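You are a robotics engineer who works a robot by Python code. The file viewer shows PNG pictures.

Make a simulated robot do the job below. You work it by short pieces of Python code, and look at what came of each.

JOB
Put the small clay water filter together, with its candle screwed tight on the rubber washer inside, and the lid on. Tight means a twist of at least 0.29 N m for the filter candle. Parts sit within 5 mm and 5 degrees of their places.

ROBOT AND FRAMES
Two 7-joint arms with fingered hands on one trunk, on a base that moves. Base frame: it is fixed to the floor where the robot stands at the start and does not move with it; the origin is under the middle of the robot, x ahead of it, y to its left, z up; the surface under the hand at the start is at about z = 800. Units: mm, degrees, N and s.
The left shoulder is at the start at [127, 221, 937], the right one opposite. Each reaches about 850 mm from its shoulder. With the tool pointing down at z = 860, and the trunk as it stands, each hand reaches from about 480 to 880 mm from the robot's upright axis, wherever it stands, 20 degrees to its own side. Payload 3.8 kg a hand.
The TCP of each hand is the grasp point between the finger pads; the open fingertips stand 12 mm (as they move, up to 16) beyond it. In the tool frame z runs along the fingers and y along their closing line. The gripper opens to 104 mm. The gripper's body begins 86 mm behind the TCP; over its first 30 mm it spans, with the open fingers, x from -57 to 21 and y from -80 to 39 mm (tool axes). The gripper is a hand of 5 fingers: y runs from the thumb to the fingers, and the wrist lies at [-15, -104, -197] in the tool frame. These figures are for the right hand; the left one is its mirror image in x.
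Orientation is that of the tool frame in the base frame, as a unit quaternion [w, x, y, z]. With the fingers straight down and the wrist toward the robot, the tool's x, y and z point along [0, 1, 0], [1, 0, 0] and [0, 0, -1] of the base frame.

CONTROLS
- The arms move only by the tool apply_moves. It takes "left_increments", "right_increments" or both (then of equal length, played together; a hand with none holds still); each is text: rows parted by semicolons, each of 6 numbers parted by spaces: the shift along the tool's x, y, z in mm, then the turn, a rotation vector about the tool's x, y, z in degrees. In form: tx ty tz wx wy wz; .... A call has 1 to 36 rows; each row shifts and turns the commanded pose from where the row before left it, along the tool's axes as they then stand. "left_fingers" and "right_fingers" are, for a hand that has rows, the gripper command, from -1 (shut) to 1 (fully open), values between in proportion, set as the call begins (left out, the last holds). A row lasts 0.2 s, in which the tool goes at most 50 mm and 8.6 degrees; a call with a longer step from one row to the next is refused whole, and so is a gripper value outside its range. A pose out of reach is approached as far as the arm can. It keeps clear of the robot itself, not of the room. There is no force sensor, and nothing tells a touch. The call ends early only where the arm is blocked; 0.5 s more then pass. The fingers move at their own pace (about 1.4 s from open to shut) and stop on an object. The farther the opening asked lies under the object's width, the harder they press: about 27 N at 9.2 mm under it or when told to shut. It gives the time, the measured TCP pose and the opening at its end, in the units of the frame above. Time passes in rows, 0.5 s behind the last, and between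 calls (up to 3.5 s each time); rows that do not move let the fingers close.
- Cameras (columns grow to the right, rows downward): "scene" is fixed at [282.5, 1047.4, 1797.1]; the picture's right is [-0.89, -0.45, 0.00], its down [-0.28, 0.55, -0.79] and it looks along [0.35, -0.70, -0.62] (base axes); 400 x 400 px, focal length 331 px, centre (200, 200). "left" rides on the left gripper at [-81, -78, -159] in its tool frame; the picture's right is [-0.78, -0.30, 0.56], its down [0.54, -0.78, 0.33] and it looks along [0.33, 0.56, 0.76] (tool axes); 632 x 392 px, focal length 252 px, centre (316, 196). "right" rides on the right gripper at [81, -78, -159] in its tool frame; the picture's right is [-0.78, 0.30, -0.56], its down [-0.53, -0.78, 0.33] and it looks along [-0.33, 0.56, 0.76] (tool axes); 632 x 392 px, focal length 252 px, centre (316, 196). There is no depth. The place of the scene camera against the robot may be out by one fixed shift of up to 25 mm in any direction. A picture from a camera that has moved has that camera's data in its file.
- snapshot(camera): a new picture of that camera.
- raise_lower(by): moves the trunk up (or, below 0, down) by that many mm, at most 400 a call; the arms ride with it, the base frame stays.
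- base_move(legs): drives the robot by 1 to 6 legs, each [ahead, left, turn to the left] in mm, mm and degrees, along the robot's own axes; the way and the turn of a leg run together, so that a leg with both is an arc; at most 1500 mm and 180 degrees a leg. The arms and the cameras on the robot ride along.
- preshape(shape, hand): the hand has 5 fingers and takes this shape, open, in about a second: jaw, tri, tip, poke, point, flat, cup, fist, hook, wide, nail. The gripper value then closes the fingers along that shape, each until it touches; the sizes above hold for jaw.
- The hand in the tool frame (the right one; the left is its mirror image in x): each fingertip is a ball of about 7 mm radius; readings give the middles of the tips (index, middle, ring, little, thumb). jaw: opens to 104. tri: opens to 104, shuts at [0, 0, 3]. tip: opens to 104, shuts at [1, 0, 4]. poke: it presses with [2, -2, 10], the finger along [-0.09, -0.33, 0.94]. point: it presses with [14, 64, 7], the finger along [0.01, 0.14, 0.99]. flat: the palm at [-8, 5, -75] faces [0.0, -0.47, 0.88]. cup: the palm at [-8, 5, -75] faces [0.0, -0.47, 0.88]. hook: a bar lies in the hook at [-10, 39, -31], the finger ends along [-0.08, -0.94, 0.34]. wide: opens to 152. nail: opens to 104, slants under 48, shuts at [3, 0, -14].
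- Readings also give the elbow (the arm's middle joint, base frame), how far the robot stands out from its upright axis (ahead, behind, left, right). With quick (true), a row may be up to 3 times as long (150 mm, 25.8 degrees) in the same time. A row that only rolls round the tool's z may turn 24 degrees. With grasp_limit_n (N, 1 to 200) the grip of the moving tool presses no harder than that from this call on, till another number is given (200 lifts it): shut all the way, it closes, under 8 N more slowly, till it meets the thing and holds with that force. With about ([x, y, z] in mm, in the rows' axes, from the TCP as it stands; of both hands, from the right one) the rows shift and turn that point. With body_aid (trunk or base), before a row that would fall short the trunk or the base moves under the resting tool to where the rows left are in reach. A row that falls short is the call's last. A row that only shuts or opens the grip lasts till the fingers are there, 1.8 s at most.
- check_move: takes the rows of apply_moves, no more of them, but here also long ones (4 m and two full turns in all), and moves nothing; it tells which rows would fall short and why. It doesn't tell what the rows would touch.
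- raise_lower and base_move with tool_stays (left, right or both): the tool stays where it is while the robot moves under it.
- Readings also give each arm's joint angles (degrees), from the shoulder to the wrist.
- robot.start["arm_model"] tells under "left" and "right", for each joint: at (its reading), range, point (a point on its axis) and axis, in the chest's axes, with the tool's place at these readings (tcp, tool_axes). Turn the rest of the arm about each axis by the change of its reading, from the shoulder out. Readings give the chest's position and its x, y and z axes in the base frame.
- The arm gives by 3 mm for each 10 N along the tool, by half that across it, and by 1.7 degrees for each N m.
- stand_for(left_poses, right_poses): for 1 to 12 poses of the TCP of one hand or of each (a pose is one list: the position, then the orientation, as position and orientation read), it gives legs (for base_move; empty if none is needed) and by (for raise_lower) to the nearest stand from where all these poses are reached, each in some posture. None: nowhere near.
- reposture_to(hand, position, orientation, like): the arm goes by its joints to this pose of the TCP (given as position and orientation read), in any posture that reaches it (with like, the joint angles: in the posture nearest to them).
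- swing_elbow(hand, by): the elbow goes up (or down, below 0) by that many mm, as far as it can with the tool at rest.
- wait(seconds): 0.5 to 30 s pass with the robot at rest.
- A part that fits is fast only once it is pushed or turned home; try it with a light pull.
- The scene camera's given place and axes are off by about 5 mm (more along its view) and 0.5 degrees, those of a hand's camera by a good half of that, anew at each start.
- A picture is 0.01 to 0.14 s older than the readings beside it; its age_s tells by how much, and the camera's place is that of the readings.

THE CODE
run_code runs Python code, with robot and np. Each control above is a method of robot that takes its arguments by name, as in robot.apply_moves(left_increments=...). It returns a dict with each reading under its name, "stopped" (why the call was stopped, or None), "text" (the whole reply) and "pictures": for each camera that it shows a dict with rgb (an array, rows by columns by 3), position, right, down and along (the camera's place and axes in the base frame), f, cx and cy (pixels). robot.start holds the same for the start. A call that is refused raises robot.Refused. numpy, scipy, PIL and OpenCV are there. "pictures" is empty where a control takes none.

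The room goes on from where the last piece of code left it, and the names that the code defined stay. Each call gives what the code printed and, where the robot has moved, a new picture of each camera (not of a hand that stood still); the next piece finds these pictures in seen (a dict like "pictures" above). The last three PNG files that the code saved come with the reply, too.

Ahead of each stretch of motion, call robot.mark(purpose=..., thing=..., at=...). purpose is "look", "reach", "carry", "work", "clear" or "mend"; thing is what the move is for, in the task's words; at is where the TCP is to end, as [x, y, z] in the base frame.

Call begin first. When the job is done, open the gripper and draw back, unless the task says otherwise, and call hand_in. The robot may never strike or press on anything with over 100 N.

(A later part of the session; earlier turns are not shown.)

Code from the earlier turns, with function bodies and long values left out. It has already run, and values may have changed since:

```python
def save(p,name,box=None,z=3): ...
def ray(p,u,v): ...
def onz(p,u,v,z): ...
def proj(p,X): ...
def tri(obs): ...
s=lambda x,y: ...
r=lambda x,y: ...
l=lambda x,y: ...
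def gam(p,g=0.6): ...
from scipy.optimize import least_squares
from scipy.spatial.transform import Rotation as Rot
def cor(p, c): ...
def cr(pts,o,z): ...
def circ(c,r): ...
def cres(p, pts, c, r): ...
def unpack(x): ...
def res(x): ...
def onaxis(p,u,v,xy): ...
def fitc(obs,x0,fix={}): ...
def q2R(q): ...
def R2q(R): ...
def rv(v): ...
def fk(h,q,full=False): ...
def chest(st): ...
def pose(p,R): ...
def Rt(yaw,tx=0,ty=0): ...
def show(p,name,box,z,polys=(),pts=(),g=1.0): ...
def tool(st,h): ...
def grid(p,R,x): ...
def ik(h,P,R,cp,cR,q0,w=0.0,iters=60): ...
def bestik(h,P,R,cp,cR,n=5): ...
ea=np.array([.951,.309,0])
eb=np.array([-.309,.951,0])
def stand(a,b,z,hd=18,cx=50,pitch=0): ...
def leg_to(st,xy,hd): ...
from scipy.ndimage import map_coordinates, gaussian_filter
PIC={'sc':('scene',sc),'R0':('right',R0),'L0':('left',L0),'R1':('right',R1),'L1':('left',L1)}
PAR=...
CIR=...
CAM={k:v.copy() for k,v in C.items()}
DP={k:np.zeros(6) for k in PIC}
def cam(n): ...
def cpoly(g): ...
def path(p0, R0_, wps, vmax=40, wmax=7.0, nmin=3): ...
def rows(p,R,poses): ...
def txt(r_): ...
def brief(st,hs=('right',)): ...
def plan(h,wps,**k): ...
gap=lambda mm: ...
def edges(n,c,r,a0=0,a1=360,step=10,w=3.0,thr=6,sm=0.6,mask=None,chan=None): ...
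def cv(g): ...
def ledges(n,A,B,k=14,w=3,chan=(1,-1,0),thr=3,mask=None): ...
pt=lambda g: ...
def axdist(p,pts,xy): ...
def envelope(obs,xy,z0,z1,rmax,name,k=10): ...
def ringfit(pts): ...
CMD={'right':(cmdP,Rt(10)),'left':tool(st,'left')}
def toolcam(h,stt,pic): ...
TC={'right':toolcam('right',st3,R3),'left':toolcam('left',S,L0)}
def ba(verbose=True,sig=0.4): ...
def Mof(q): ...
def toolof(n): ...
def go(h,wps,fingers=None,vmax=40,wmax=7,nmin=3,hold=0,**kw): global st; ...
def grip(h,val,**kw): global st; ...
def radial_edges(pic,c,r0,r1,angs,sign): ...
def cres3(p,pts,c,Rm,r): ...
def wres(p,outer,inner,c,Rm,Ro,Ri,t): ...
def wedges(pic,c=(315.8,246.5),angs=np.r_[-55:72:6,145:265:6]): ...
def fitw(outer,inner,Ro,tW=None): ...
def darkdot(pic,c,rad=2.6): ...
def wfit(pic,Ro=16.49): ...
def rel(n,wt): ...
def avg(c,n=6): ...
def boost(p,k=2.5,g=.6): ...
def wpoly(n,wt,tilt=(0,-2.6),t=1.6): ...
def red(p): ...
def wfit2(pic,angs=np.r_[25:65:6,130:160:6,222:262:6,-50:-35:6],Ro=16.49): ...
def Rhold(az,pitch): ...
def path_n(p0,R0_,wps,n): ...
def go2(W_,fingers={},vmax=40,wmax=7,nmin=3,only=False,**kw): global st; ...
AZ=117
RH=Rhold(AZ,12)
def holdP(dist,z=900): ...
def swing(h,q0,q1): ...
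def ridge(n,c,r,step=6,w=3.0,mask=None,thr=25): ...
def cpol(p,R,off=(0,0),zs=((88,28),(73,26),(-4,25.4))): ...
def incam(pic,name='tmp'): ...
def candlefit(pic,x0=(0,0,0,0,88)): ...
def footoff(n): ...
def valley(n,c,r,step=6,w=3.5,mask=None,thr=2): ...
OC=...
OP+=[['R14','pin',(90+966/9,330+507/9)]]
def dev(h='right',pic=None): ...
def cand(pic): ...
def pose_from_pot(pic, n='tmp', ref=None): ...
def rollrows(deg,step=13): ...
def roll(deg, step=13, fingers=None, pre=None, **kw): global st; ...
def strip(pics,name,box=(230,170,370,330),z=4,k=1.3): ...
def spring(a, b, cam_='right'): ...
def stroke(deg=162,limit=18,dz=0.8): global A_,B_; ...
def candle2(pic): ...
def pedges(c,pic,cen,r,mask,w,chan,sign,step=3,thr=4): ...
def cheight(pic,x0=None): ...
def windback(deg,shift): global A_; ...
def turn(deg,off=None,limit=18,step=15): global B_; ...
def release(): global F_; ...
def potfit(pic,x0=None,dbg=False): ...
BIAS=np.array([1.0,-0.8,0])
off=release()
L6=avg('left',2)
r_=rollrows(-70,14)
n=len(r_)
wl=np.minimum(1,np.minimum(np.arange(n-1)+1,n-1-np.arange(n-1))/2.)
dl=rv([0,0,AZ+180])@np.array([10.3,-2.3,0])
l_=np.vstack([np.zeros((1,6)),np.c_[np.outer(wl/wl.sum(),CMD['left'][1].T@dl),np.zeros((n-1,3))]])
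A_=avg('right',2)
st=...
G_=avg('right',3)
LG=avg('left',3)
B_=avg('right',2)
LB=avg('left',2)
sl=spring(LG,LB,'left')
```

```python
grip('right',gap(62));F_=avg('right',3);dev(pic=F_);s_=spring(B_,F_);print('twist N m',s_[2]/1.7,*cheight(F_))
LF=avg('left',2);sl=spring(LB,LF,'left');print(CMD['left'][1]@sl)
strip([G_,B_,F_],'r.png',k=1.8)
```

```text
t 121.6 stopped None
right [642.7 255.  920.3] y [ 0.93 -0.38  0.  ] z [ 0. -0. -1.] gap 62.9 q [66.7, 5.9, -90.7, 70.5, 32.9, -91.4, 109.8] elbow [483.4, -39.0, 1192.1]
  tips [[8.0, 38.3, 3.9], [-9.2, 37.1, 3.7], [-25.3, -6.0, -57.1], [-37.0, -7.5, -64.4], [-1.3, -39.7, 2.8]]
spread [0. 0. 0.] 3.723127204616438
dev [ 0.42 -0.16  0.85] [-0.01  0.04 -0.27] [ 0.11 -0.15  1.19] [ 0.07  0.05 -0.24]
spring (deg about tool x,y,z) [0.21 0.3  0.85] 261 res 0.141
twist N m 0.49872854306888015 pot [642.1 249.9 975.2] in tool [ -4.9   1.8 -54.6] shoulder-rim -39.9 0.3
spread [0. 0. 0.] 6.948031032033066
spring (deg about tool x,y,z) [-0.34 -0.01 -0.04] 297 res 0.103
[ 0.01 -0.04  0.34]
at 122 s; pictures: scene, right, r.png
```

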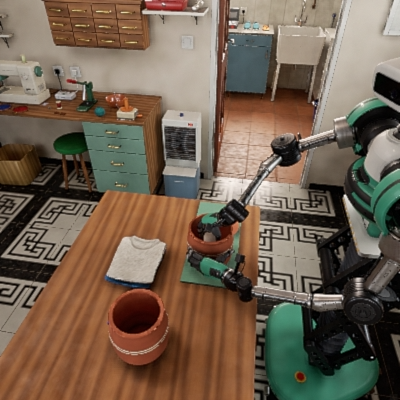

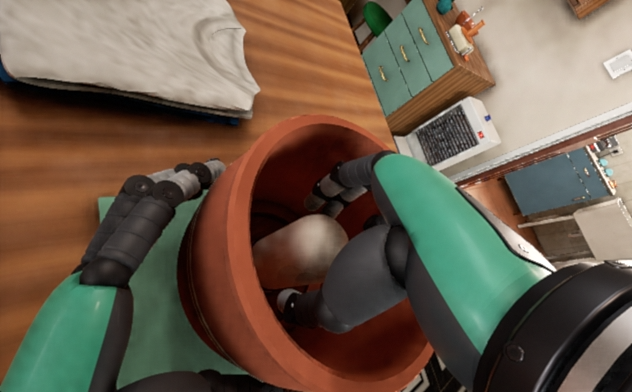

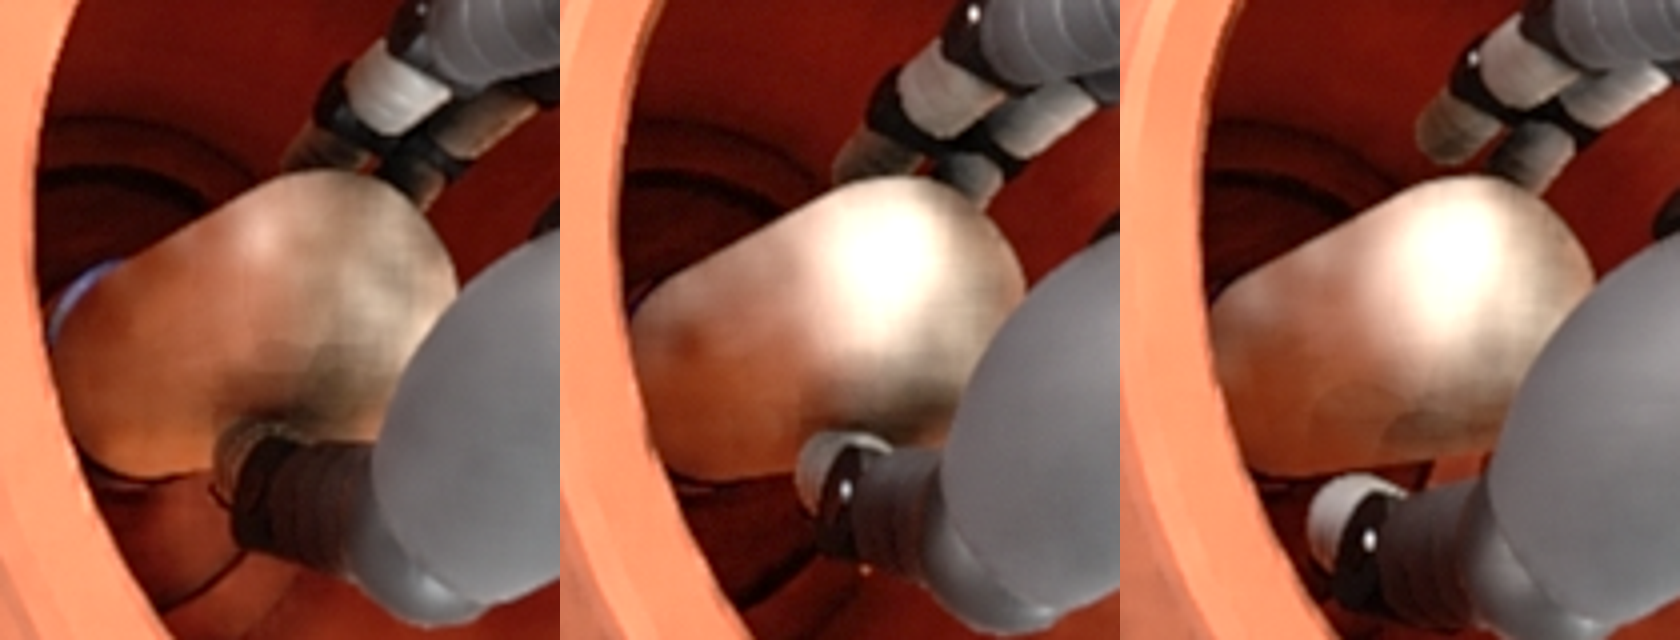

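```python
V=np.array([642.1,250.3,0]);TY=24;RM=75.5
RRg=Rt(108,0,-TY);RLg=Rt(-72,0,TY)
def slerp(A,B,s_): return A@Rot.from_rotvec(Rot.from_matrix(A.T@B).as_rotvec()*s_).as_matrix()
cR0,cL0=CMD['right'],CMD['left']
W_={'right':[(cR0[0]+[0,-2.5,40],cR0[1]),(cR0[0]+[0,-4,78],Rt(-10)),(V-eb*45+[0,0,1012],Rt(50,0,-8)),(V-eb*RM+[0,0,1005],RRg)],
    'left':[(cL0[0]-RH[:,2]*55+[0,0,8],RH),(V+eb*135-ea*15+[0,0,1000],slerp(RH,RLg,.35)),(V+eb*120+[0,0,1030],RLg)]}
WIDE=np.array([[-6,83,-14],[12,83,-13],[28,83,-17],[45,78,-37],[0,-84,-15],[0,60,-55],[40,50,-70],[0,-60,-45],[10,10,-75],[-81,-78,-159]],float)
TRI=np.array([[8,38,4],[-9,38,4],[0,-39,3],[8,48,-25],[-9,48,-25],[0,-48,-20],[-26,25,-38],[-45,20,-45],[81,-78,-159]],float)
def potclear(P):
    r_=np.hypot(P[:,0]-V[0],P[:,1]-V[1]);z=P[:,2]
    ro=np.where(z<935,86,81);out=np.hypot(np.maximum(r_-ro,0),np.maximum(z-972,0));inn=np.hypot(np.maximum(70-r_,0),np.maximum(z-972,0))
    return np.where(r_<70,inn,out).min()-7
n=max(len(path(*CMD[h],W_[h],vmax=30,wmax=7)) for h in W_)
pl_=path_n(*CMD['left'],W_['left'],n);pr_=path_n(*CMD['right'],W_['right'],n)
print([round(potclear(P+WIDE@R.T)) for P,R in pl_]);print([round(potclear(P+TRI@R.T)) for P,R in pr_])
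BODY=np.array([[0,0,0],[0,30,-70],[-15,-52,-128],[-15,-104,-197],[81,-78,-159],[0,50,-10]],float)
print([round(np.linalg.norm((a[0]+(np.vstack([BODY*[-1,1,1],WIDE]))@a[1].T)[:,None]-(b[0]+BODY@b[1].T)[None],axis=2).min()) for a,b in zip(pl_,pr_)])
go2(W_,only=True,vmax=30)
```

```text
[12, 31, 46, 52, 55, 61, 67, 72, 74, 75, 77, 78, 80, 81, 83, 84, 84, 83, 81, 77, 73, 70, 68]
[14, 15, 25, 31, 32, 33, 34, 34, 34, 32, 30, 30, 30, 29, 29, 30, 31, 32, 34, 36, 37, 36, 34]
[54, 86, 110, 121, 127, 135, 142, 138, 133, 128, 122, 116, 109, 102, 97, 93, 88, 83, 79, 75, 71, 69, 68]
23 every row is in reach
left fingertips at the last pose, as now bent (base frame): [[621.0, 291.0, 1035.0], [636.0, 297.0, 1040.0], [649.0, 302.0, 1050.0], [653.0, 311.0, 1071.0], [577.0, 440.0, 1041.0]]
right fingertips at the last pose, as now bent (base frame): [[648.0, 213.0, 998.0], [663.0, 218.0, 1005.0], [667.0, 173.0, 1067.0], [675.0, 174.0, 1079.0], [679.0, 141.0, 1003.0]]
at 122 s; pictures: scene
```

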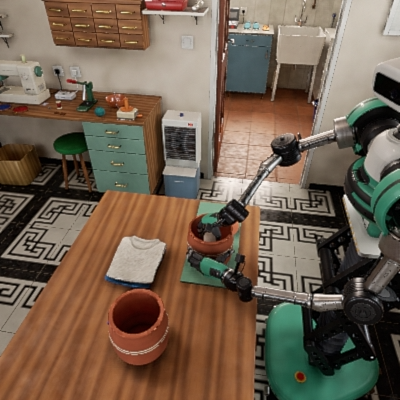

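```python
robot.mark(purpose="reach",thing="upper pot",at=[float(v) for v in V-eb*RM+[0,0,957]])
go2(W_,fingers={'left':1},vmax=30)
st=robot.preshape(shape='tri',hand='left');print(st['left_fingertips'])
```

```text
t 126.7 stopped None
right [ 665.1  178.1 1004.9] y [-0.31  0.95  0.  ] z [ 0.39  0.13 -0.91] gap 62.0 q [81.5, 46.0, -97.0, 96.5, 93.6, -34.9, -53.5] elbow [494.3, -230.5, 1269.5]
  tips [[8.0, 38.3, 3.9], [-9.2, 37.1, 3.7], [-25.0, -7.2, -55.3], [-37.2, -8.8, -62.1], [0.1, -39.1, 3.1]]
left [ 606.5  365.9 1029.2] y [ 0.31 -0.95  0.  ] z [ 0.39  0.12 -0.91] gap 151.6 q [38.4, 38.3, -35.2, 98.7, 71.5, -68.9, -64.0] elbow [197.3, 512.3, 1136.6]
  tips [[-6.2, 82.8, -14.8], [11.1, 82.9, -12.9], [27.8, 82.9, -17.3], [45.4, 77.6, -36.8], [0.0, -84.1, -16.3]]
{'right': array([ 665.43,  178.5 , 1005.  ]), 'left': array([ 605.02,  364.42, 1030.  ])}
[[-9.2, 60.1, 1.6], [8.7, 60.0, 4.0], [25.6, -7.5, -50.0], [37.1, -9.6, -56.6], [0.4, -60.4, 0.7]]
at 128 s; pictures: scene, right, left
```

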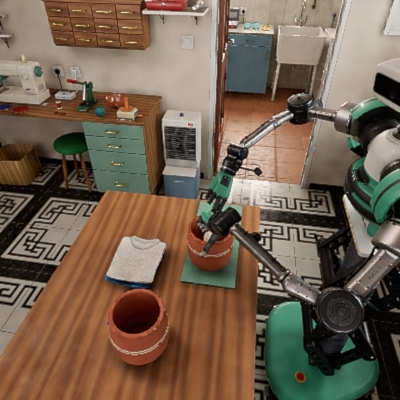

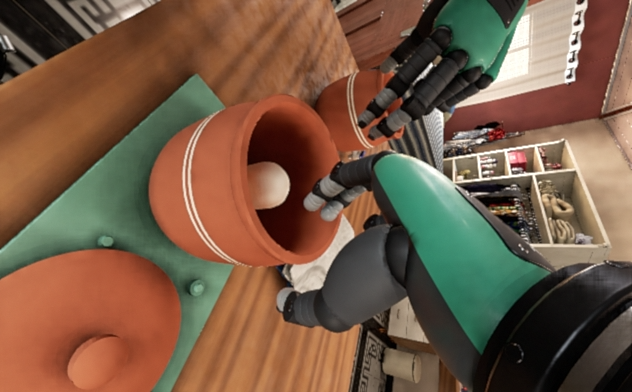

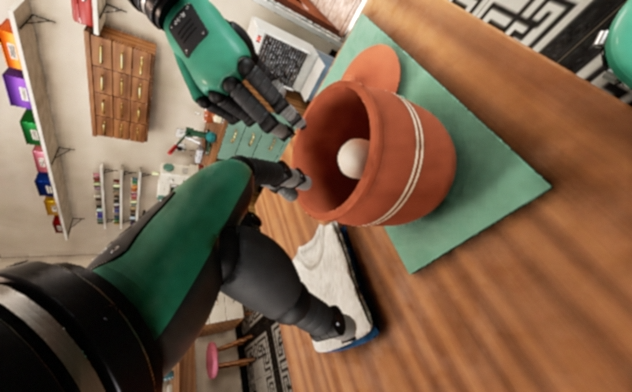

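```python
R30=avg('right',3);L30=avg('left',3);PIC['R30']=('right',R30);PIC['L30']=('left',L30)
for k in('L4','L5','R10','R11'):PIC.pop(k,None);DP.pop(k,None)
PAR.update(Xx=V[0],Xy=V[1]);CIR.update(Xo=('Xx','Xy','Uz','Uro'),Xi=('Xx','Xy','Uz','Uri'),Xst=('Xx','Xy','stz','str'))
show(cam('R30'),'r.png',(60,60,400,330),4,[(cpoly(g),'cyan') for g in('Xo','Xi','Xst','Lo','Li','lid')],[(pt(g),'yellow') for g in('pin','peg','c2')],g=.8)
show(cam('L30'),'l.png',(270,10,570,290),4,[(cpoly(g),'cyan') for g in('Xo','Xi','Xst','lid')],[(pt(g),'yellow') for g in('c1','c2','c3')],g=.8)
```

```text
spread [0. 0. 0.] 2.1034390536107925
spread [0. 0. 0.] 1.8850734646632814
at 128 s; pictures: r.png, l.png
```

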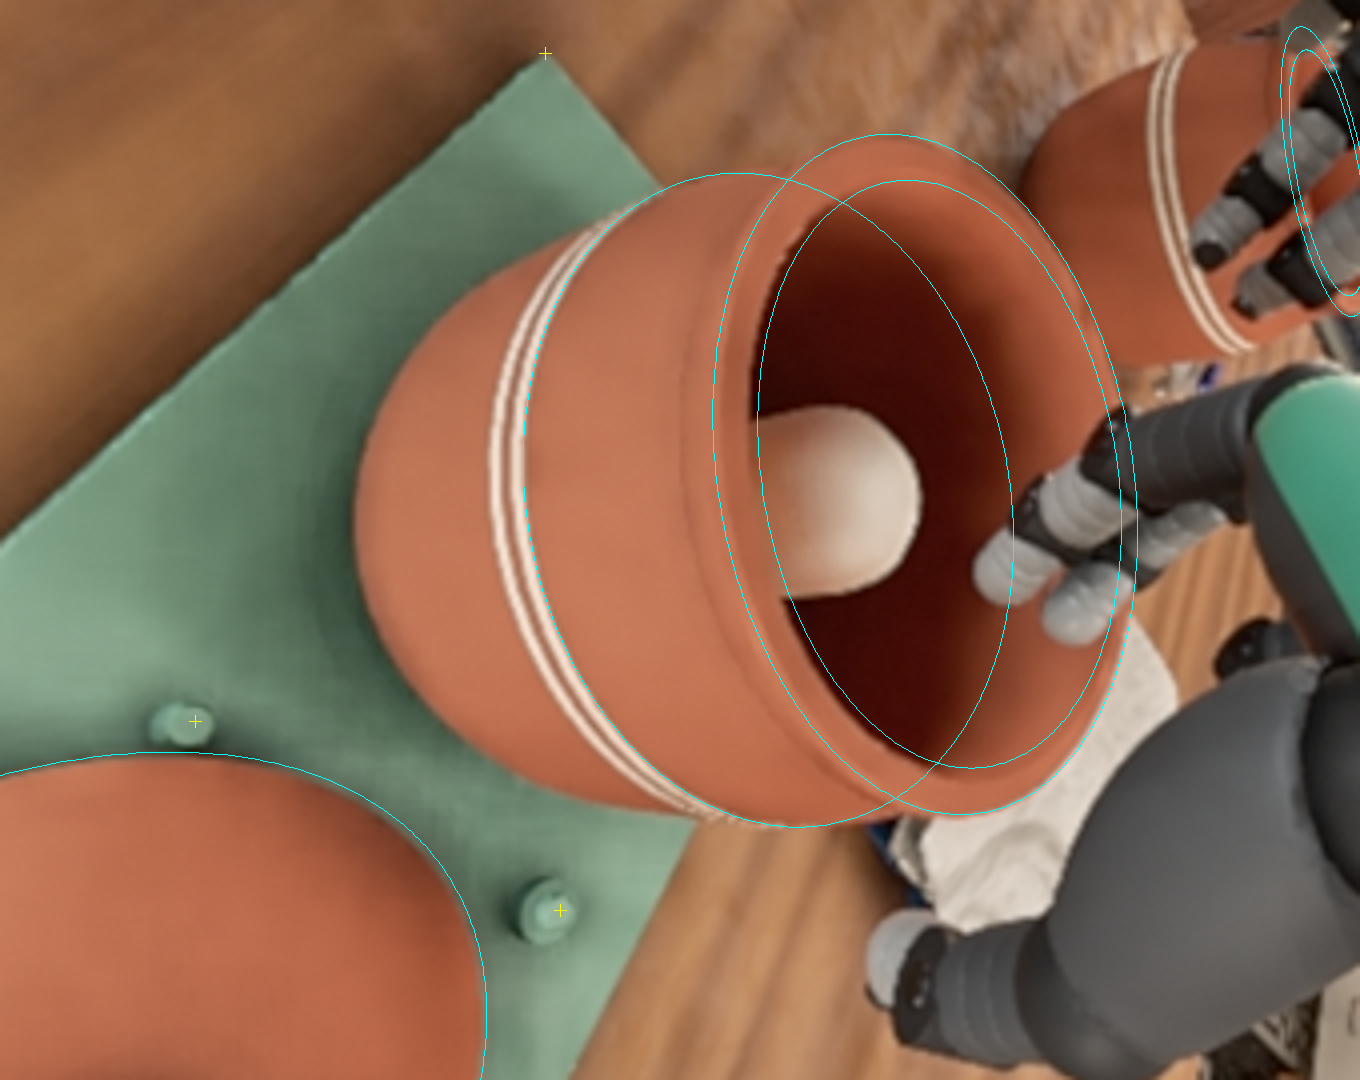

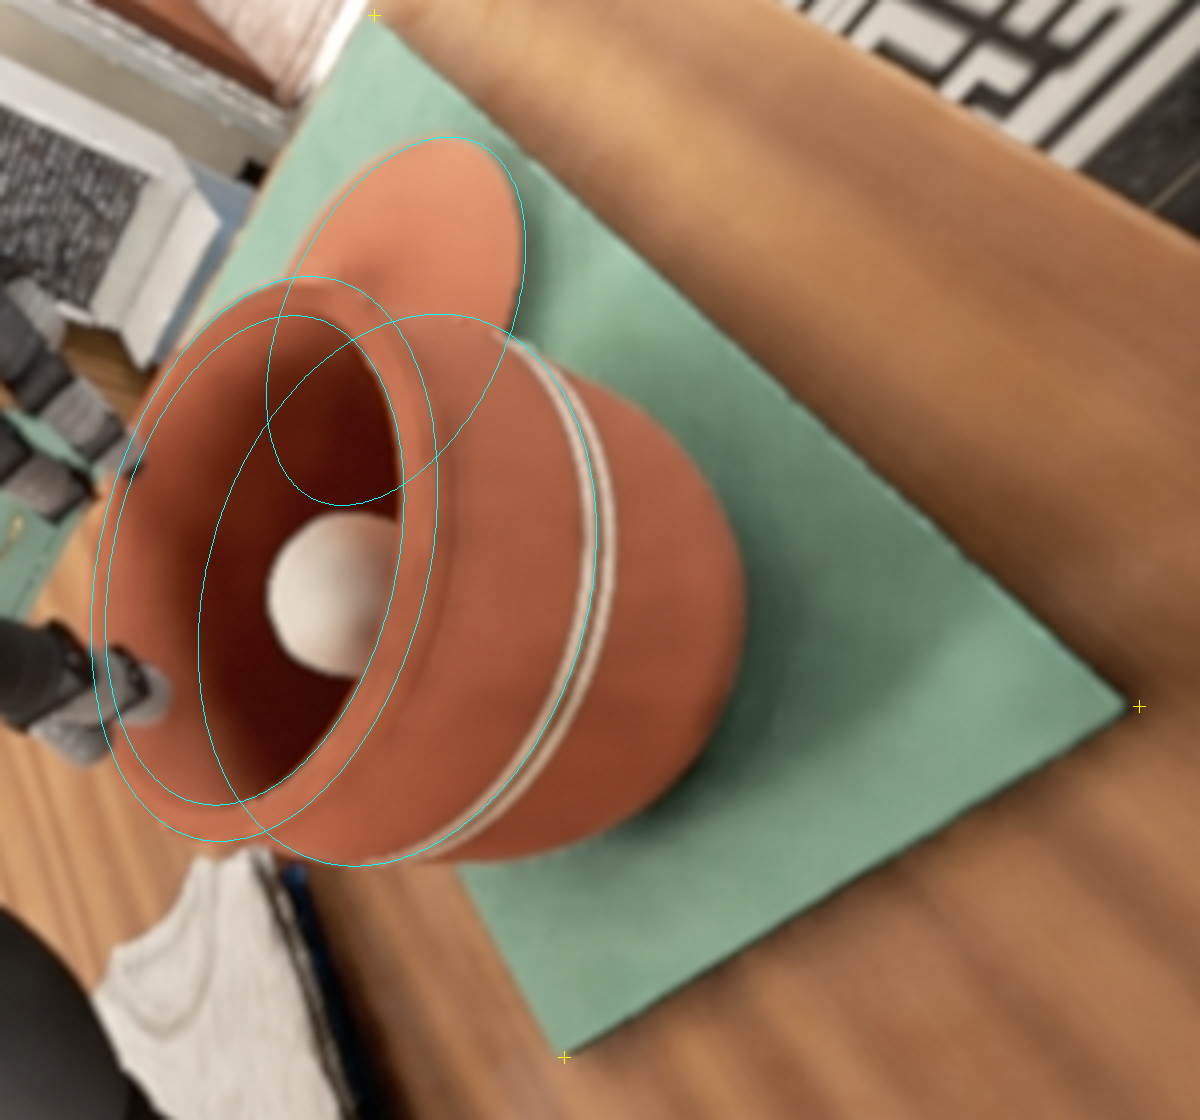

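```python
def bands(c,pic,cen,r,dz=6.2,step=5,w=9,mask=None,thr=14,vis=.25):
    # middle of the double white band: the dark line between two bright ones
    im=gaussian_filter(pic['rgb'][...,2].astype(float),0.4);out=[];ts=np.arange(-w,w+.01,.1)
    for a in np.radians(np.arange(0,360,step)):
        X=lambda a,h=0:np.array([cen[0]+r*np.cos(a),cen[1]+r*np.sin(a),cen[2]+h])
        v=c['position']-X(a);v/=np.linalg.norm(v)
        if v[0]*np.cos(a)+v[1]*np.sin(a)<vis or (X(a)-c['position'])@c['along']<20:continue
        u=proj(c,X(a));t=proj(c,X(a+.01))-u;t/=np.linalg.norm(t);nn=np.array([t[1],-t[0]])
        h=abs((proj(c,X(a,dz/2))-proj(c,X(a,-dz/2)))@nn)/2
        if h<.9 or not(8<u[0]<im.shape[1]-8 and 8<u[1]<im.shape[0]-8) or (mask and not mask(u)):continue
        sm=lambda o:np.mean([map_coordinates(im,(u+k*t+(ts+o)[:,None]*nn-.5).T[::-1],order=3,mode='nearest') for k in(-1,0,1)],0)
        a1,a2,b1,b2=sm(h),sm(-h),sm(2.6*h),sm(-2.6*h);sc_=a1+a2-b1-b2-np.abs(a1-a2)*.3;i=sc_.argmax()
        if 1<i<len(ts)-2 and min(a1[i]-b1[i],a2[i]-b2[i])>thr:out.append(u+ts[i]*nn)
    return np.array(out)
PAR.update(bz=918,br=87,Lbz=900,Lbr=88)
CIR.update(Ub=('Ux','Uy','bz','br'),Vb=('Vx','Vy','bz','br'),Xb=('Xx','Xy','bz','br'),Lb=('Lx','Ly','Lbz','Lbr'))
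print(fitc([(cam('R1'),cr([(5,875),(200,905),(400,895),(560,850),(680,780),(735,690)],(0,0),7)),(cam('L1'),cr([(400,840),(520,825),(640,765),(740,650),(795,520),(800,400)],(270,100),9))],[PAR['Lx'],PAR['Ly'],900,88],{0:PAR['Lx'],1:PAR['Ly']}))
z_,r_=fitc([(cam('R1'),cr([(5,875),(200,905),(400,895),(560,850),(680,780),(735,690)],(0,0),7)),(cam('L1'),cr([(400,840),(520,825),(640,765),(740,650),(795,520),(800,400)],(270,100),9))],[PAR['Lx'],PAR['Ly'],900,88],{0:PAR['Lx'],1:PAR['Ly']})[0][2:]
PAR.update(Lbz=z_,Lbr=r_)
OC=[o for o in OC if o[1]!='st' and not(o[0]=='L2' and o[1]=='Uo')];del PAR['stz'],PAR['str']
for k in('st','Vst','Xst'):del CIR[k]
for n,g,m in[('L1','Ub',None),('L2','Ub',None),('R12','Ub',None),('L0','Ub',None),('R30','Xb',None),('L30','Xb',None),('R1','Lb',None),('L1','Lb',lambda u:u[0]>314),('L2','Lb',None),('R15','Lb',lambda u:u[1]<165),('R30','Lb',lambda u:u[1]<115 or u[1]>136)]:
    b=bands(cam(n),PIC[n][1],*cv(g),w=5,mask=m);print(n,g,len(b))
    if len(b)>3:OC.append([n,g,b])
OP+=[['R30','pin',(60+556/4,60+912/4)],['R30','peg',(60+195/4,60+722/4)]]
OC+=[['R30','Xi',pedges(cam('R30'),R30,*cv('Xi'),lambda u:u[0]<285 and (120<u[1]<160 or u[1]>215),4,(1,0,0),1)],['L30','Xi',pedges(cam('L30'),L30,*cv('Xi'),lambda u:u[0]>335 and (100<u[1]<135 or u[1]>183),4,(1,0,0),1)]]
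ba()
```

```text
(array([681.2, 654.9, 898.5,  85.8]), 0.65)
L1 Ub 18
L2 Ub 22
R12 Ub 16
L0 Ub 6
R30 Xb 17
L30 Xb 20
R1 Lb 4
L1 Lb 0
L2 Lb 10
R15 Lb 17
R30 Lb 20
Ux 638.9±0.4, Uy 264.4±0.4, Uz 971.7±0.7, Uro 80.8±0.2, Uri 70.6±0.2, seatz 823.0±1.0, seatr 18.2±0.1, studz 840.4±1.1, Ldx 681.9±0.5, Ldy 68.1±0.5, Ldz 821.7±1.1, Ldr 82.3±0.3, Wx 704.0±0.7, Wy -59.9±0.7, Wz 813.0±1.2, Wr 17.1±0.1, Lx 680.3±1.0, Ly 652.9±1.3, Lz 967.2±1.6, Lro 77.6±0.5, Lri 66.0±0.4, matz 806.4±1.6, c1x 648.1±0.7, c1y -113.1±1.1, c2x 501.0±1.0, c2y 335.5±1.0, c3x 692.5±1.2, c3y 397.5±1.1, pegx 619.7±0.5, pegy 132.5±0.6, pegz 818.2±1.2, knz 864.9±1.7, frz 823.7±1.1, frr 55.3±0.2, pinx 723.7±0.7, piny 165.7±0.7, pinz 822.8±1.4, Cx 793.3±0.9, Cy -26.3±0.6, Cbz 813.1±1.1, Cbr 27.6±0.4, Cwz 828.4±1.1, Cwr 25.7±0.4, Vx 639.6±0.6, Vy 262.8±0.6, Xx 642.1±0.6, Xy 248.8±0.5, bz 915.9±0.8, br 85.8±0.4, Lbz 902.2±1.1, Lbr 83.3±1.0
{'scene': array([-0.07, -0.58,  0.04, 10.9 ,  6.33, -1.27]), 'right': array([ 0.41,  0.16,  0.01,  2.24, -1.01,  6.13]), 'left': array([ 0.1 , -0.07,  0.16,  4.08, -1.68, -4.79])}
[('sc', 'Ui', 1.6), ('R1', 'fr', 1.2), ('R1', 'Li', 1.2), ('R1', 'Lb', 2.1)]
at 128 s; pictures: none, as the robot has not moved
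```

```python
V=np.array([PAR['Xx'],PAR['Xy'],0])
dR=CMD['right'][0]-toolof('R30')[0];dL=CMD['left'][0]-toolof('L30')[0];print(dR,dL)
PRg=V-eb*RM-ea*1.6+[0,0,956]+dR*.5;PLg=V+eb*RM-ea*1.6+[0,0,956]+dL*.5
go2({'right':[(PRg+[0,0,35],RRg),(PRg,RRg)],'left':[(PLg+[0,0,42]+eb*3,RLg),(PLg,RLg)]},fingers={'left':gap(38),'right':gap(38)},vmax=14)
```

```text
[ 0.32  0.41 -0.65] [-0.73 -0.44  0.48]
t 130.1 stopped None
right [664.6 175.7 955.4] y [-0.3   0.95  0.  ] z [ 0.39  0.12 -0.92] gap 38.3 q [76.6, 44.1, -98.7, 92.5, 93.0, -30.2, -56.8] elbow [497.3, -221.2, 1247.8]
  tips [[7.9, 26.0, 4.8], [-9.2, 25.7, 4.1], [-25.0, -7.2, -55.3], [-36.2, -8.3, -62.5], [0.5, -27.1, 2.6]]
left [617.8 318.8 956.4] y [ 0.31 -0.95  0.  ] z [ 0.39  0.12 -0.91] gap 38.1 q [34.8, 31.6, -41.3, 93.1, 64.1, -60.7, -64.7] elbow [206.6, 485.1, 1110.5]
  tips [[-8.9, 25.6, 4.4], [9.5, 25.2, 4.0], [24.4, -7.4, -55.2], [35.4, -8.6, -60.5], [-0.3, -27.1, 2.6]]
{'right': array([664.11, 176.67, 955.68]), 'left': array([616.93, 319.84, 956.24])}
at 130 s; pictures: scene, right, left
```

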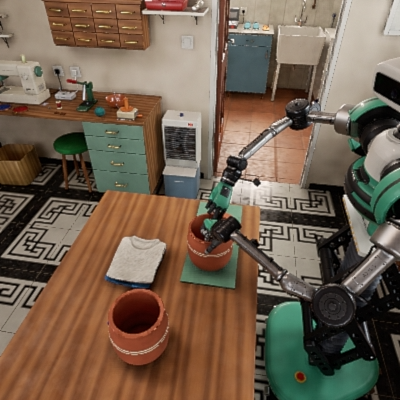

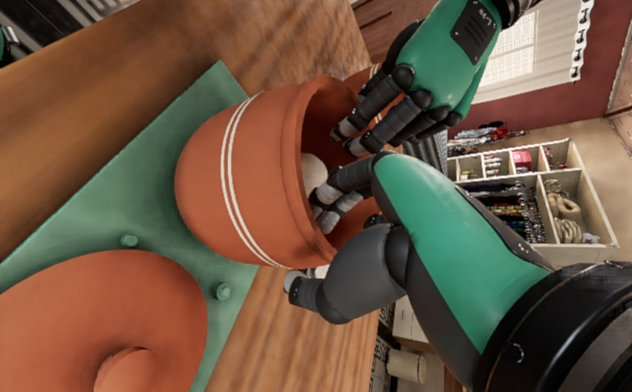

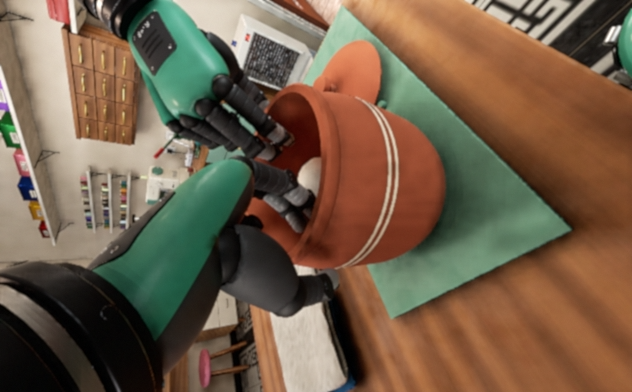

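```python
def both(offs,**k):
    go2({h:[(CMD[h][0]+np.array(o,float),CMD[h][1]) for o in offs] for h in('right','left')},**k)
both([[0,0,184],ea*130+[0,0,184],ea*130+[0,0,135]],only=True)
st=robot.apply_moves(left_increments='0 0 0 0 0 0',right_increments='0 0 0 0 0 0',left_fingers=-1,right_fingers=-1,grasp_limit_n=200);brief(st,('right','left'))
RG0=avg('right',2);LG0=avg('left',2)
robot.mark(purpose="carry",thing="upper pot",at=[float(v) for v in np.array([PAR['Lx'],PAR['Ly'],1098])-eb*RM])
both([[0,0,28]],vmax=7)
RG1=avg('right',2);LG1=avg('left',2)
def intool(h,pic,g='Xb',x0=None,mask=None,w=9):
    c=cor(pic,CAM[h]);R_=Mof(pic)@Mof(TC[h]).T;p_=pic['position']-R_@TC[h]['position']
    x=np.array(x0,float);r_=PAR[CIR[g][3]]
    for w_ in(w,3):
        b=bands(c,pic,x,r_,w=w_,mask=mask,step=4)
        f=least_squares(lambda y:np.r_[cres(c,b,y,r_),(y-x0)/30],x,loss='soft_l1',f_scale=.3);x=f.x
    return x,R_.T@(x-p_),len(b),round(float(np.median(np.abs(f.fun))),2)
for h,a,b in(('right',RG0,RG1),('left',LG0,LG1)):
    print(h,intool(h,a,x0=V+[0,0,916]),intool(h,b,x0=V+[0,0,941]),sep='\n ')
```

```text
14 every row is in reach
left fingertips at the last pose, as now bent (base frame): [[743.0, 334.0, 1085.0], [758.0, 339.0, 1093.0], [739.0, 368.0, 1152.0], [746.0, 371.0, 1162.0], [734.0, 387.0, 1089.0]]
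right fingertips at the last pose, as now bent (base frame): [[774.0, 240.0, 1084.0], [789.0, 244.0, 1091.0], [790.0, 210.0, 1151.0], [797.0, 211.0, 1162.0], [797.0, 191.0, 1088.0]]
t 132.6 stopped None
right [664.8 176.1 955. ] y [-0.31  0.95  0.  ] z [ 0.39  0.13 -0.91] gap 4.3 q [76.6, 44.0, -98.7, 92.4, 93.0, -30.2, -57.0] elbow [497.3, -221.2, 1247.8]
  tips [[10.4, 7.3, 3.3], [-10.8, 9.3, 2.3], [-25.1, -7.1, -59.7], [-36.0, -7.3, -67.6], [0.0, -7.4, 1.6]]
left [617.3 319.1 955.9] y [ 0.31 -0.95  0.  ] z [ 0.39  0.12 -0.91] gap 0.9 q [34.7, 31.7, -41.3, 93.2, 64.1, -60.8, -64.7] elbow [206.6, 485.1, 1110.5]
  tips [[-7.8, 5.8, 5.0], [10.0, 6.5, 2.7], [25.3, -7.5, -61.4], [36.5, -7.4, -67.0], [0.1, -10.0, 3.2]]
spread [0. 0. 0.] 1.1889887679755446
spread [0. 0. 0.] 1.7493548447860157
t 134.3 stopped None
right [664.1 176.2 982.2] y [-0.31  0.95  0.  ] z [ 0.39  0.13 -0.91] gap 3.1 q [80.6, 45.7, -99.2, 95.8, 93.5, -32.2, -54.4] elbow [492.6, -227.5, 1261.7]
  tips [[9.4, 6.0, 3.1], [-9.2, 9.0, 4.4], [-25.4, -5.1, -65.4], [-38.0, -6.5, -70.0], [1.2, -8.0, 1.9]]
left [618.3 319.8 983.8] y [ 0.31 -0.95  0.  ] z [ 0.39  0.12 -0.92] gap 0.0 q [36.8, 32.6, -40.3, 96.1, 64.8, -64.1, -61.9] elbow [209.9, 490.9, 1115.2]
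  tips [[-9.0, 6.2, 5.3], [10.4, 7.8, 3.5], [25.0, -3.4, -65.9], [37.1, -5.3, -70.2], [-0.1, -9.0, 3.4]]
{'right': array([664.11, 176.67, 983.68]), 'left': array([616.93, 319.84, 984.24])}
spread [0. 0. 0.] 1.6005944308102988
spread [0. 0. 0.] 1.313180810298803
right
 (array([644.15, 248.07, 915.74]), array([15.95, 75.69, 36.85]), 23, 0.01)
 (array([642.12, 247.61, 944.78]), array([15.69, 74.78, 35.67]), 23, 0.1)
left
 (array([641.5 , 249.82, 915.12]), array([-14.16,  72.75,  37.86]), 24, 0.03)
 (array([638.04, 250.32, 946.04]), array([-15.94,  71.27,  34.97]), 24, 0.11)
at 134 s; pictures: scene, right, left
```

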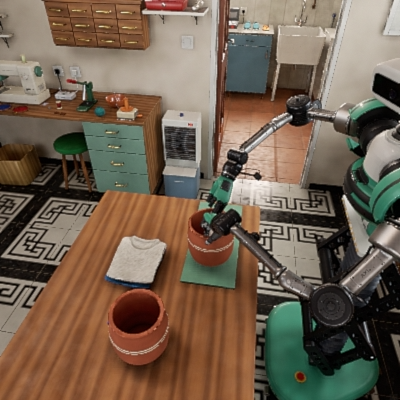

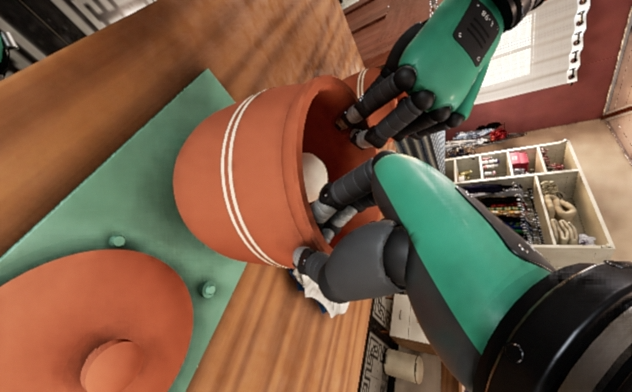

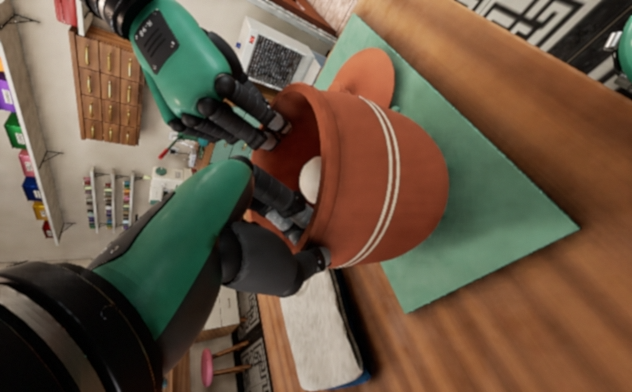

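```python
both([[0,0,160]],vmax=22)
pose_before=st['robot x, y, heading'];lg=leg_to(st,(197*ea+413*eb)[:2],18);print(pose_before,lg)
pb={h:tool(st,h) for h in CMD}
st=robot.base_move(legs=[lg]);brief(st,('right','left'));print(st['robot x, y, heading'],st['stands out'])
def rebase(b0,b1):
    Rz=rv([0,0,b1[2]-b0[2]])
    for h in CMD:CMD[h]=(np.array([b1[0],b1[1],0])+Rz@(CMD[h][0]-[b0[0],b0[1],0]),Rz@CMD[h][1])
rebase(pose_before,st['robot x, y, heading']);print({h:CMD[h][0] for h in CMD})
```

```text
t 136.8 stopped None
right [ 664.9  176.2 1142.7] y [-0.31  0.95 -0.  ] z [ 0.38  0.12 -0.92] gap 4.1 q [94.8, 48.9, -91.2, 101.3, 101.3, -48.7, -48.9] elbow [494.4, -241.0, 1323.3]
  tips [[7.2, 6.5, 3.1], [-8.7, 8.3, 2.7], [-25.4, -5.1, -65.4], [-38.0, -6.5, -70.0], [1.2, -8.0, 1.9]]
left [ 617.9  320.7 1145. ] y [ 0.31 -0.95  0.  ] z [ 0.39  0.12 -0.91] gap 0.0 q [52.3, 32.1, -35.5, 101.7, 71.1, -81.0, -50.8] elbow [253.0, 505.9, 1166.7]
  tips [[-8.6, 6.5, 4.5], [7.7, 8.1, 3.3], [25.0, -3.4, -65.9], [37.1, -5.3, -70.2], [-0.1, -9.0, 3.4]]
{'right': array([ 664.11,  176.67, 1143.68]), 'left': array([ 616.93,  319.84, 1144.24])}
[144.8, 89.6, 17.8] [30.936753485799787, 372.561637034797, 0.1999999999999993]
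t 139.9 stopped None
right [ 582.   535.9 1143.9] y [-0.31  0.95 -0.  ] z [ 0.38  0.12 -0.92] gap 4.0 q [94.7, 48.9, -91.2, 101.3, 101.4, -48.8, -49.0] elbow [412.1, 117.5, 1324.3]
  tips [[8.0, 6.6, 3.7], [-8.7, 8.3, 2.7], [-25.4, -5.1, -65.4], [-38.0, -6.5, -70.0], [-0.6, -7.2, 1.3]]
left [ 536.6  680.6 1144.1] y [ 0.31 -0.95  0.  ] z [ 0.39  0.12 -0.91] gap 0.0 q [52.3, 32.1, -35.5, 101.6, 71.0, -80.9, -50.9] elbow [173.2, 863.2, 1167.6]
  tips [[-8.6, 6.5, 4.5], [7.7, 8.1, 3.3], [25.0, -3.4, -65.9], [37.1, -5.3, -70.2], [-0.1, -9.0, 3.4]]
[62.0, 446.1, 17.7] [554.0, 330.0, 441.0, 488.0]
{'right': array([ 581.47,  532.26, 1143.68]), 'left': array([ 534.53,  675.51, 1144.24])}
at 140 s; pictures: scene, right, left
```

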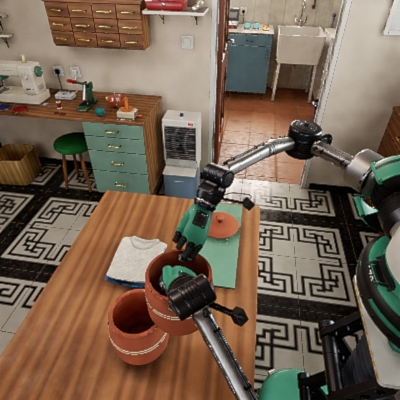

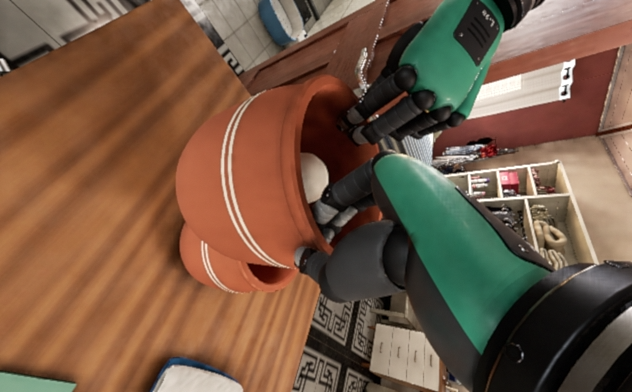

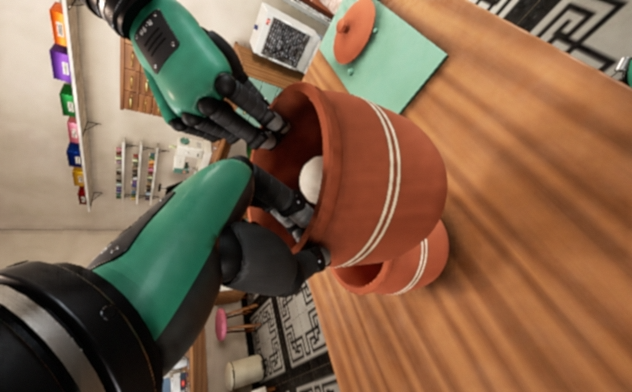

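```python
for h in CMD:CMD[h]=(CMD[h][0]+[.4,4.1,0],CMD[h][1])
RC=avg('right',3);LC=avg('left',3)
def tpose(h,pic):
    R_=Mof(pic)@Mof(TC[h]).T;return pic['position']-R_@TC[h]['position'],R_
def incoord(c,cen,Rm):
    q=dict(c);q['position']=Rm.T@(c['position']-cen)
    for k in('right','down','along'):q[k]=Rm.T@c[k]
    return q
# upper pot frame: origin on its axis at the rim's top
BZ=PAR['bz']-PAR['Uz']
def upfeat(h,pic,c,cen,Rm,sh=None,w=5):
    q=incoord(c,cen,Rm);F=[]
    F.append((bands(q,pic,[0,0,BZ],PAR['br'],w=w,step=4),BZ,PAR['br']))
    m=(lambda u:u[0]<312 and 95<u[1]<150) if h=='right' else (lambda u:u[0]>305 and 100<u[1]<156)
    F.append((pedges(q,pic,[0,0,0],70.6,m,w,(1,0,0),1),0,70.6))
    if sh:
        m=(lambda u:u[0]<192 and 135<u[1]<205) if h=='right' else (lambda u:u[0]>432 and 140<u[1]<205)
        F.append((pedges(q,pic,[0,0,sh[0]],sh[1],m,w,(1,-1,0),-1,thr=1.5),sh[0],sh[1]))
    return [f for f in F if len(f[0])>2]
X0=np.array([PAR['Xx'],PAR['Xy'],PAR['Uz']])
def fitup(pics,cen,tl,sh,DPs=None,fixtilt=False):
    cs={h:cor(pics[h],CAM[h]+(DPs[h] if DPs else 0)) for h in pics};x=np.r_[cen,tl]
    for w in(7,3):
        F={h:upfeat(h,pics[h],cs[h],x[:3],rv([*x[3:5],0]),sh,w) for h in pics}
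        def r_(y):
            o=[]
            for i,h in enumerate(pics):
                c=dict(cs[h],position=cs[h]['position']+y[5+3*i:8+3*i]);q=incoord(c,y[:3],rv([*y[3:5],0]))
                o+=[cres(q,p_,[0,0,z],r)/.3*min(1,np.sqrt(10/len(p_))) for p_,z,r in F[h]]
            return np.concatenate(o+[y[5:]/1.2,y[3:5]/(.001 if fixtilt else 10)])
        f=least_squares(r_,np.r_[x[:5],np.zeros(3*len(pics))],loss='soft_l1');x=f.x[:5]
    return f.x,F,np.median(np.abs(f.fun))*.3
x0_,F,e_=fitup({'right':RG0,'left':LG0},X0,[0,0],None);print('on the mat',x0_,e_)
x0f,F,e_=fitup({'right':RG0,'left':LG0},X0,[0,0],None,fixtilt=True);print('on the mat, upright',x0f,e_)
for i,(h,pic) in enumerate((('right',RG0),('left',LG0))):
    c=cor(pic,CAM[h]);c=dict(c,position=c['position']+x0f[5+3*i:8+3*i]);q=incoord(c,x0f[:3],np.eye(3))
    m=(lambda u:u[0]<192 and 135<u[1]<205) if h=='right' else (lambda u:u[0]>432 and 140<u[1]<205)
    E=pedges(q,pic,[0,0,-128],83,m,9,(1,-1,0),-1,thr=1.5);print(h,len(E),fitc([(q,E)],[0,0,-128,83],{0:0,1:0}))
cen=(CMD['right'][0]+CMD['left'][0])/2+[1.5,.5,15.7]
xc,F,e_=fitup({'right':RC,'left':LC},cen,[0,0],None);print('held',xc,e_)
def uppolys(x,zs=((0,70.6),(0,80.7),(BZ,85.8),(-162,63))): return [(x[:3]+circ([0,0,z],r)@rv([*x[3:5],0]).T,'yellow') for z,r in zs]
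show(cor(RC,CAM['right']),'r.png',(160,60,400,310),4.5,uppolys(xc)+[(cpoly(g),'cyan') for g in('Lo','Li','Lb')],g=.8)
show(cor(LC,CAM['left']),'l.png',(240,60,480,310),4.5,uppolys(xc)+[(cpoly(g),'cyan') for g in('Lo','Li','Lb')],g=.8)
```

```text
spread [0. 0. 0.] 5.150693741156314
spread [0. 0. 0.] 1.184828085003343
on the mat [641.21 248.75 974.18   0.12  -0.95  -2.08   2.05   0.33   2.08  -2.05  -0.33] 0.06997186034394855
on the mat, upright [642.27 249.07 971.84   0.    -0.    -1.61   0.93   0.2    1.61  -0.93  -0.2 ] 0.10320637575632542
right 16 (array([   0. ,    0. , -145.4,   76.6]), 0.27)
left 14 (array([   0. ,    0. , -146.6,   75.7]), 0.09)
held [ 557.58  608.26 1160.32    0.6    -0.55   -2.03    2.51    0.5     2.03   -2.51   -0.5 ] 0.09933753665179114
at 140 s; pictures: r.png, l.png
```

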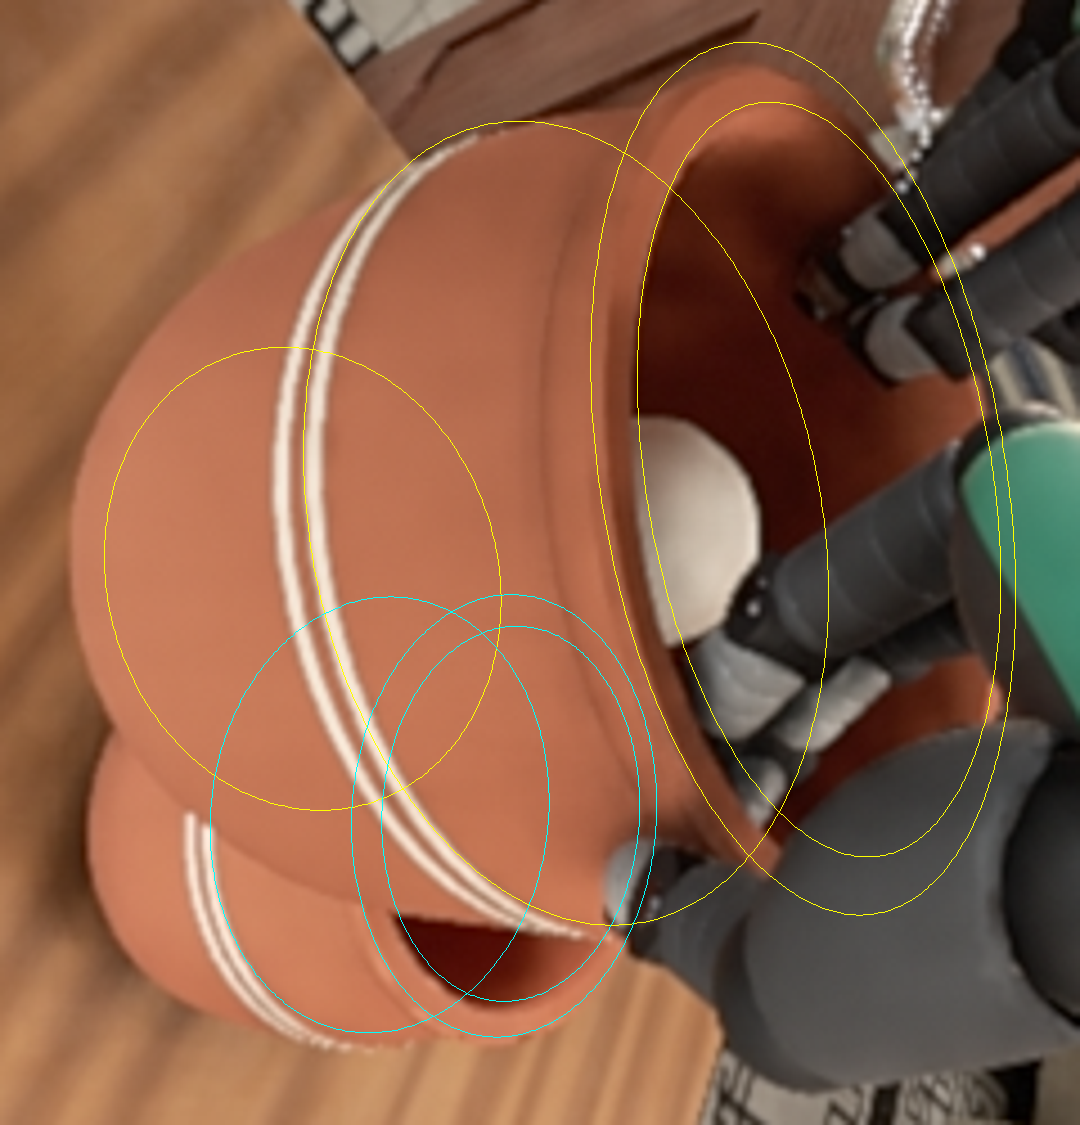

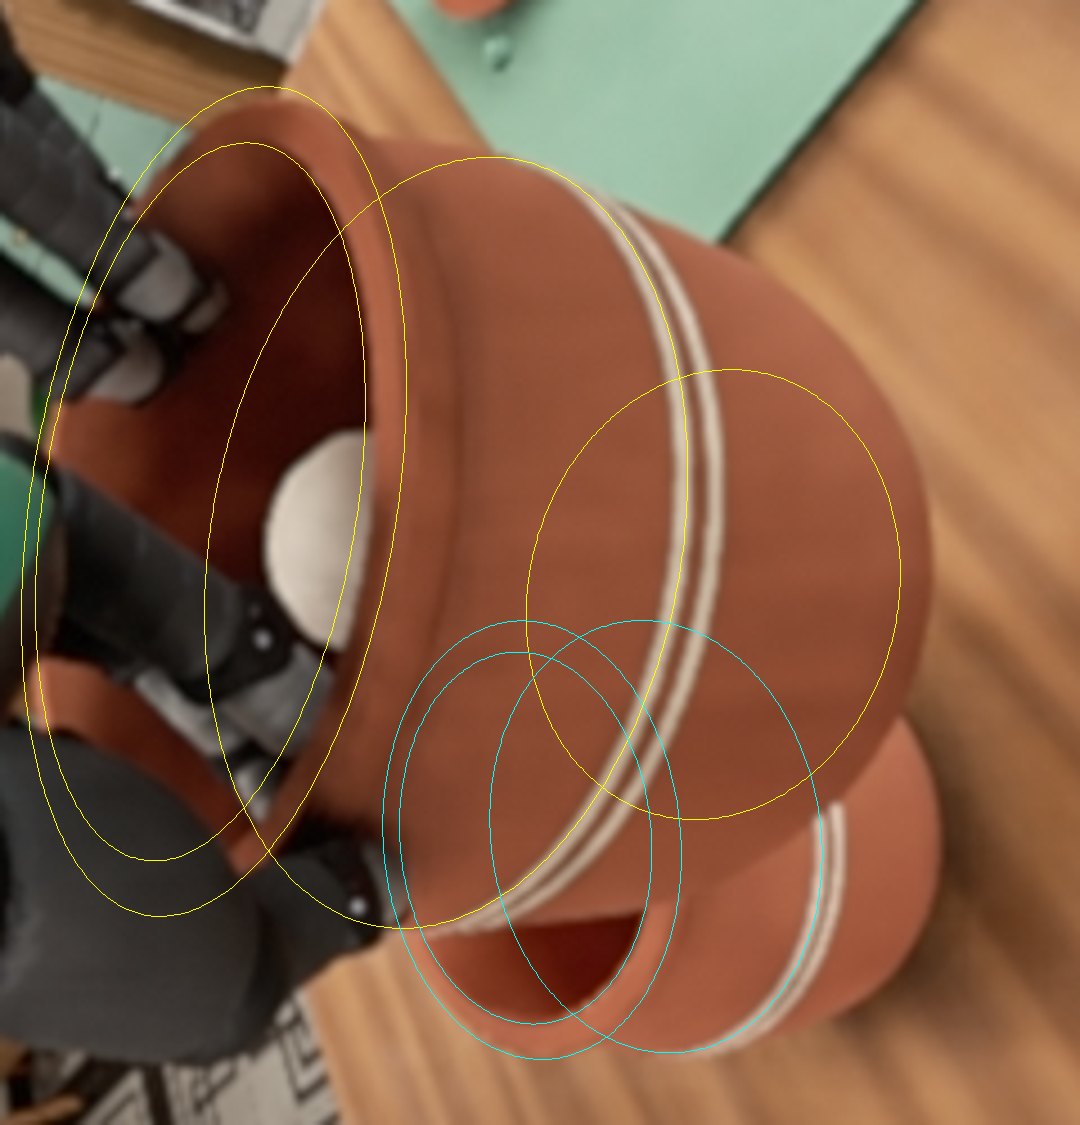

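```python
OC=[o for o in OC if not(o[1]=='Lb' and o[0] in('R1',))]
OC.append(['R1','Lb',cr([(5,875),(200,905),(400,895),(560,850),(680,780),(735,690)],(0,0),7)])
PIC['RC']=('right',RC);PIC['LC']=('left',LC)
OC+=[['RC','Lb',cr([(199,830),(203,900),(228,965),(268,1015),(310,1040)],(160,60),4.5)],['LC','Lb',cr([(829,825),(831,880),(818,950),(785,1010),(745,1042)],(240,60),4.5)],
     ['RC','Li',cr([(398,922),(425,965),(465,995),(510,1006),(555,993)],(160,60),4.5)],['LC','Li',cr([(643,922),(622,970),(585,1007),(535,1022),(490,1008)],(240,60),4.5)],
     ['RC','Lo',cr([(520,1042),(570,1022),(612,978)],(160,60),4.5)],['LC','Lo',cr([(425,975),(460,1020),(510,1053)],(240,60),4.5)]]
OP+=[['LC','pin',(240+497/4.5,60+47/4.5)]][:0]
ba(False);print({k:round(PAR[k],1) for k in PAR if k[0]=='L'},CAM,DP['RC'],DP['LC'])
for n in('RC','LC'):
    OC=[o for o in OC if not(o[0]==n and o[1]=='Lb')]+[[n,'Lb',bands(cam(n),PIC[n][1],*cv('Lb'),w=2.5,step=4,vis=.1,mask=lambda u:u[1]>246)]];print(len(OC[-1][2]))
ba(False);print({k:round(PAR[k],1) for k in PAR if k[0]=='L'})
SH=(-146,76.2)
xc,F,e_=fitup({'right':RC,'left':LC},cen,[0,0],SH,{'right':DP['RC'],'left':DP['LC']});print('held',xc,e_)
x00,F,e_=fitup({'right':RG0,'left':LG0},X0,[0,0],SH);print('ref',x00,e_)
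```

```text
{'Ldx': np.float64(682.2), 'Ldy': np.float64(68.2), 'Ldz': np.float64(821.3), 'Ldr': np.float64(82.3), 'Lx': np.float64(680.1), 'Ly': np.float64(652.8), 'Lz': np.float64(966.8), 'Lro': np.float64(77.7), 'Lri': np.float64(65.6), 'Lbz': np.float64(903.7), 'Lbr': np.float64(86.8)} {'scene': array([-0.05, -0.56,  0.01, 10.18,  7.21,  0.68]), 'right': array([ 0.47,  0.14, -0.03,  2.14, -0.93,  6.85]), 'left': array([ 0.05, -0.05,  0.16,  4.04, -1.76, -3.82])} [ 0.17  0.03  0.06 -0.08 -0.48  1.18] [-0.   -0.06  0.01 -0.24  0.04 -0.03]
6
5
{'Ldx': np.float64(682.1), 'Ldy': np.float64(68.2), 'Ldz': np.float64(821.4), 'Ldr': np.float64(82.3), 'Lx': np.float64(680.1), 'Ly': np.float64(652.5), 'Lz': np.float64(967.2), 'Lro': np.float64(77.8), 'Lri': np.float64(65.9), 'Lbz': np.float64(903.0), 'Lbr': np.float64(85.5)}
held [ 558.22  608.83 1158.87    0.24   -0.11   -0.8     1.7     0.46    0.8    -1.7    -0.46] 0.10739569427900476
ref [642.17 249.01 972.2   -0.06  -0.22  -1.32   1.15   0.07   1.32  -1.15  -0.07] 0.07858969952138678
at 140 s; pictures: none, as the robot has not moved
```

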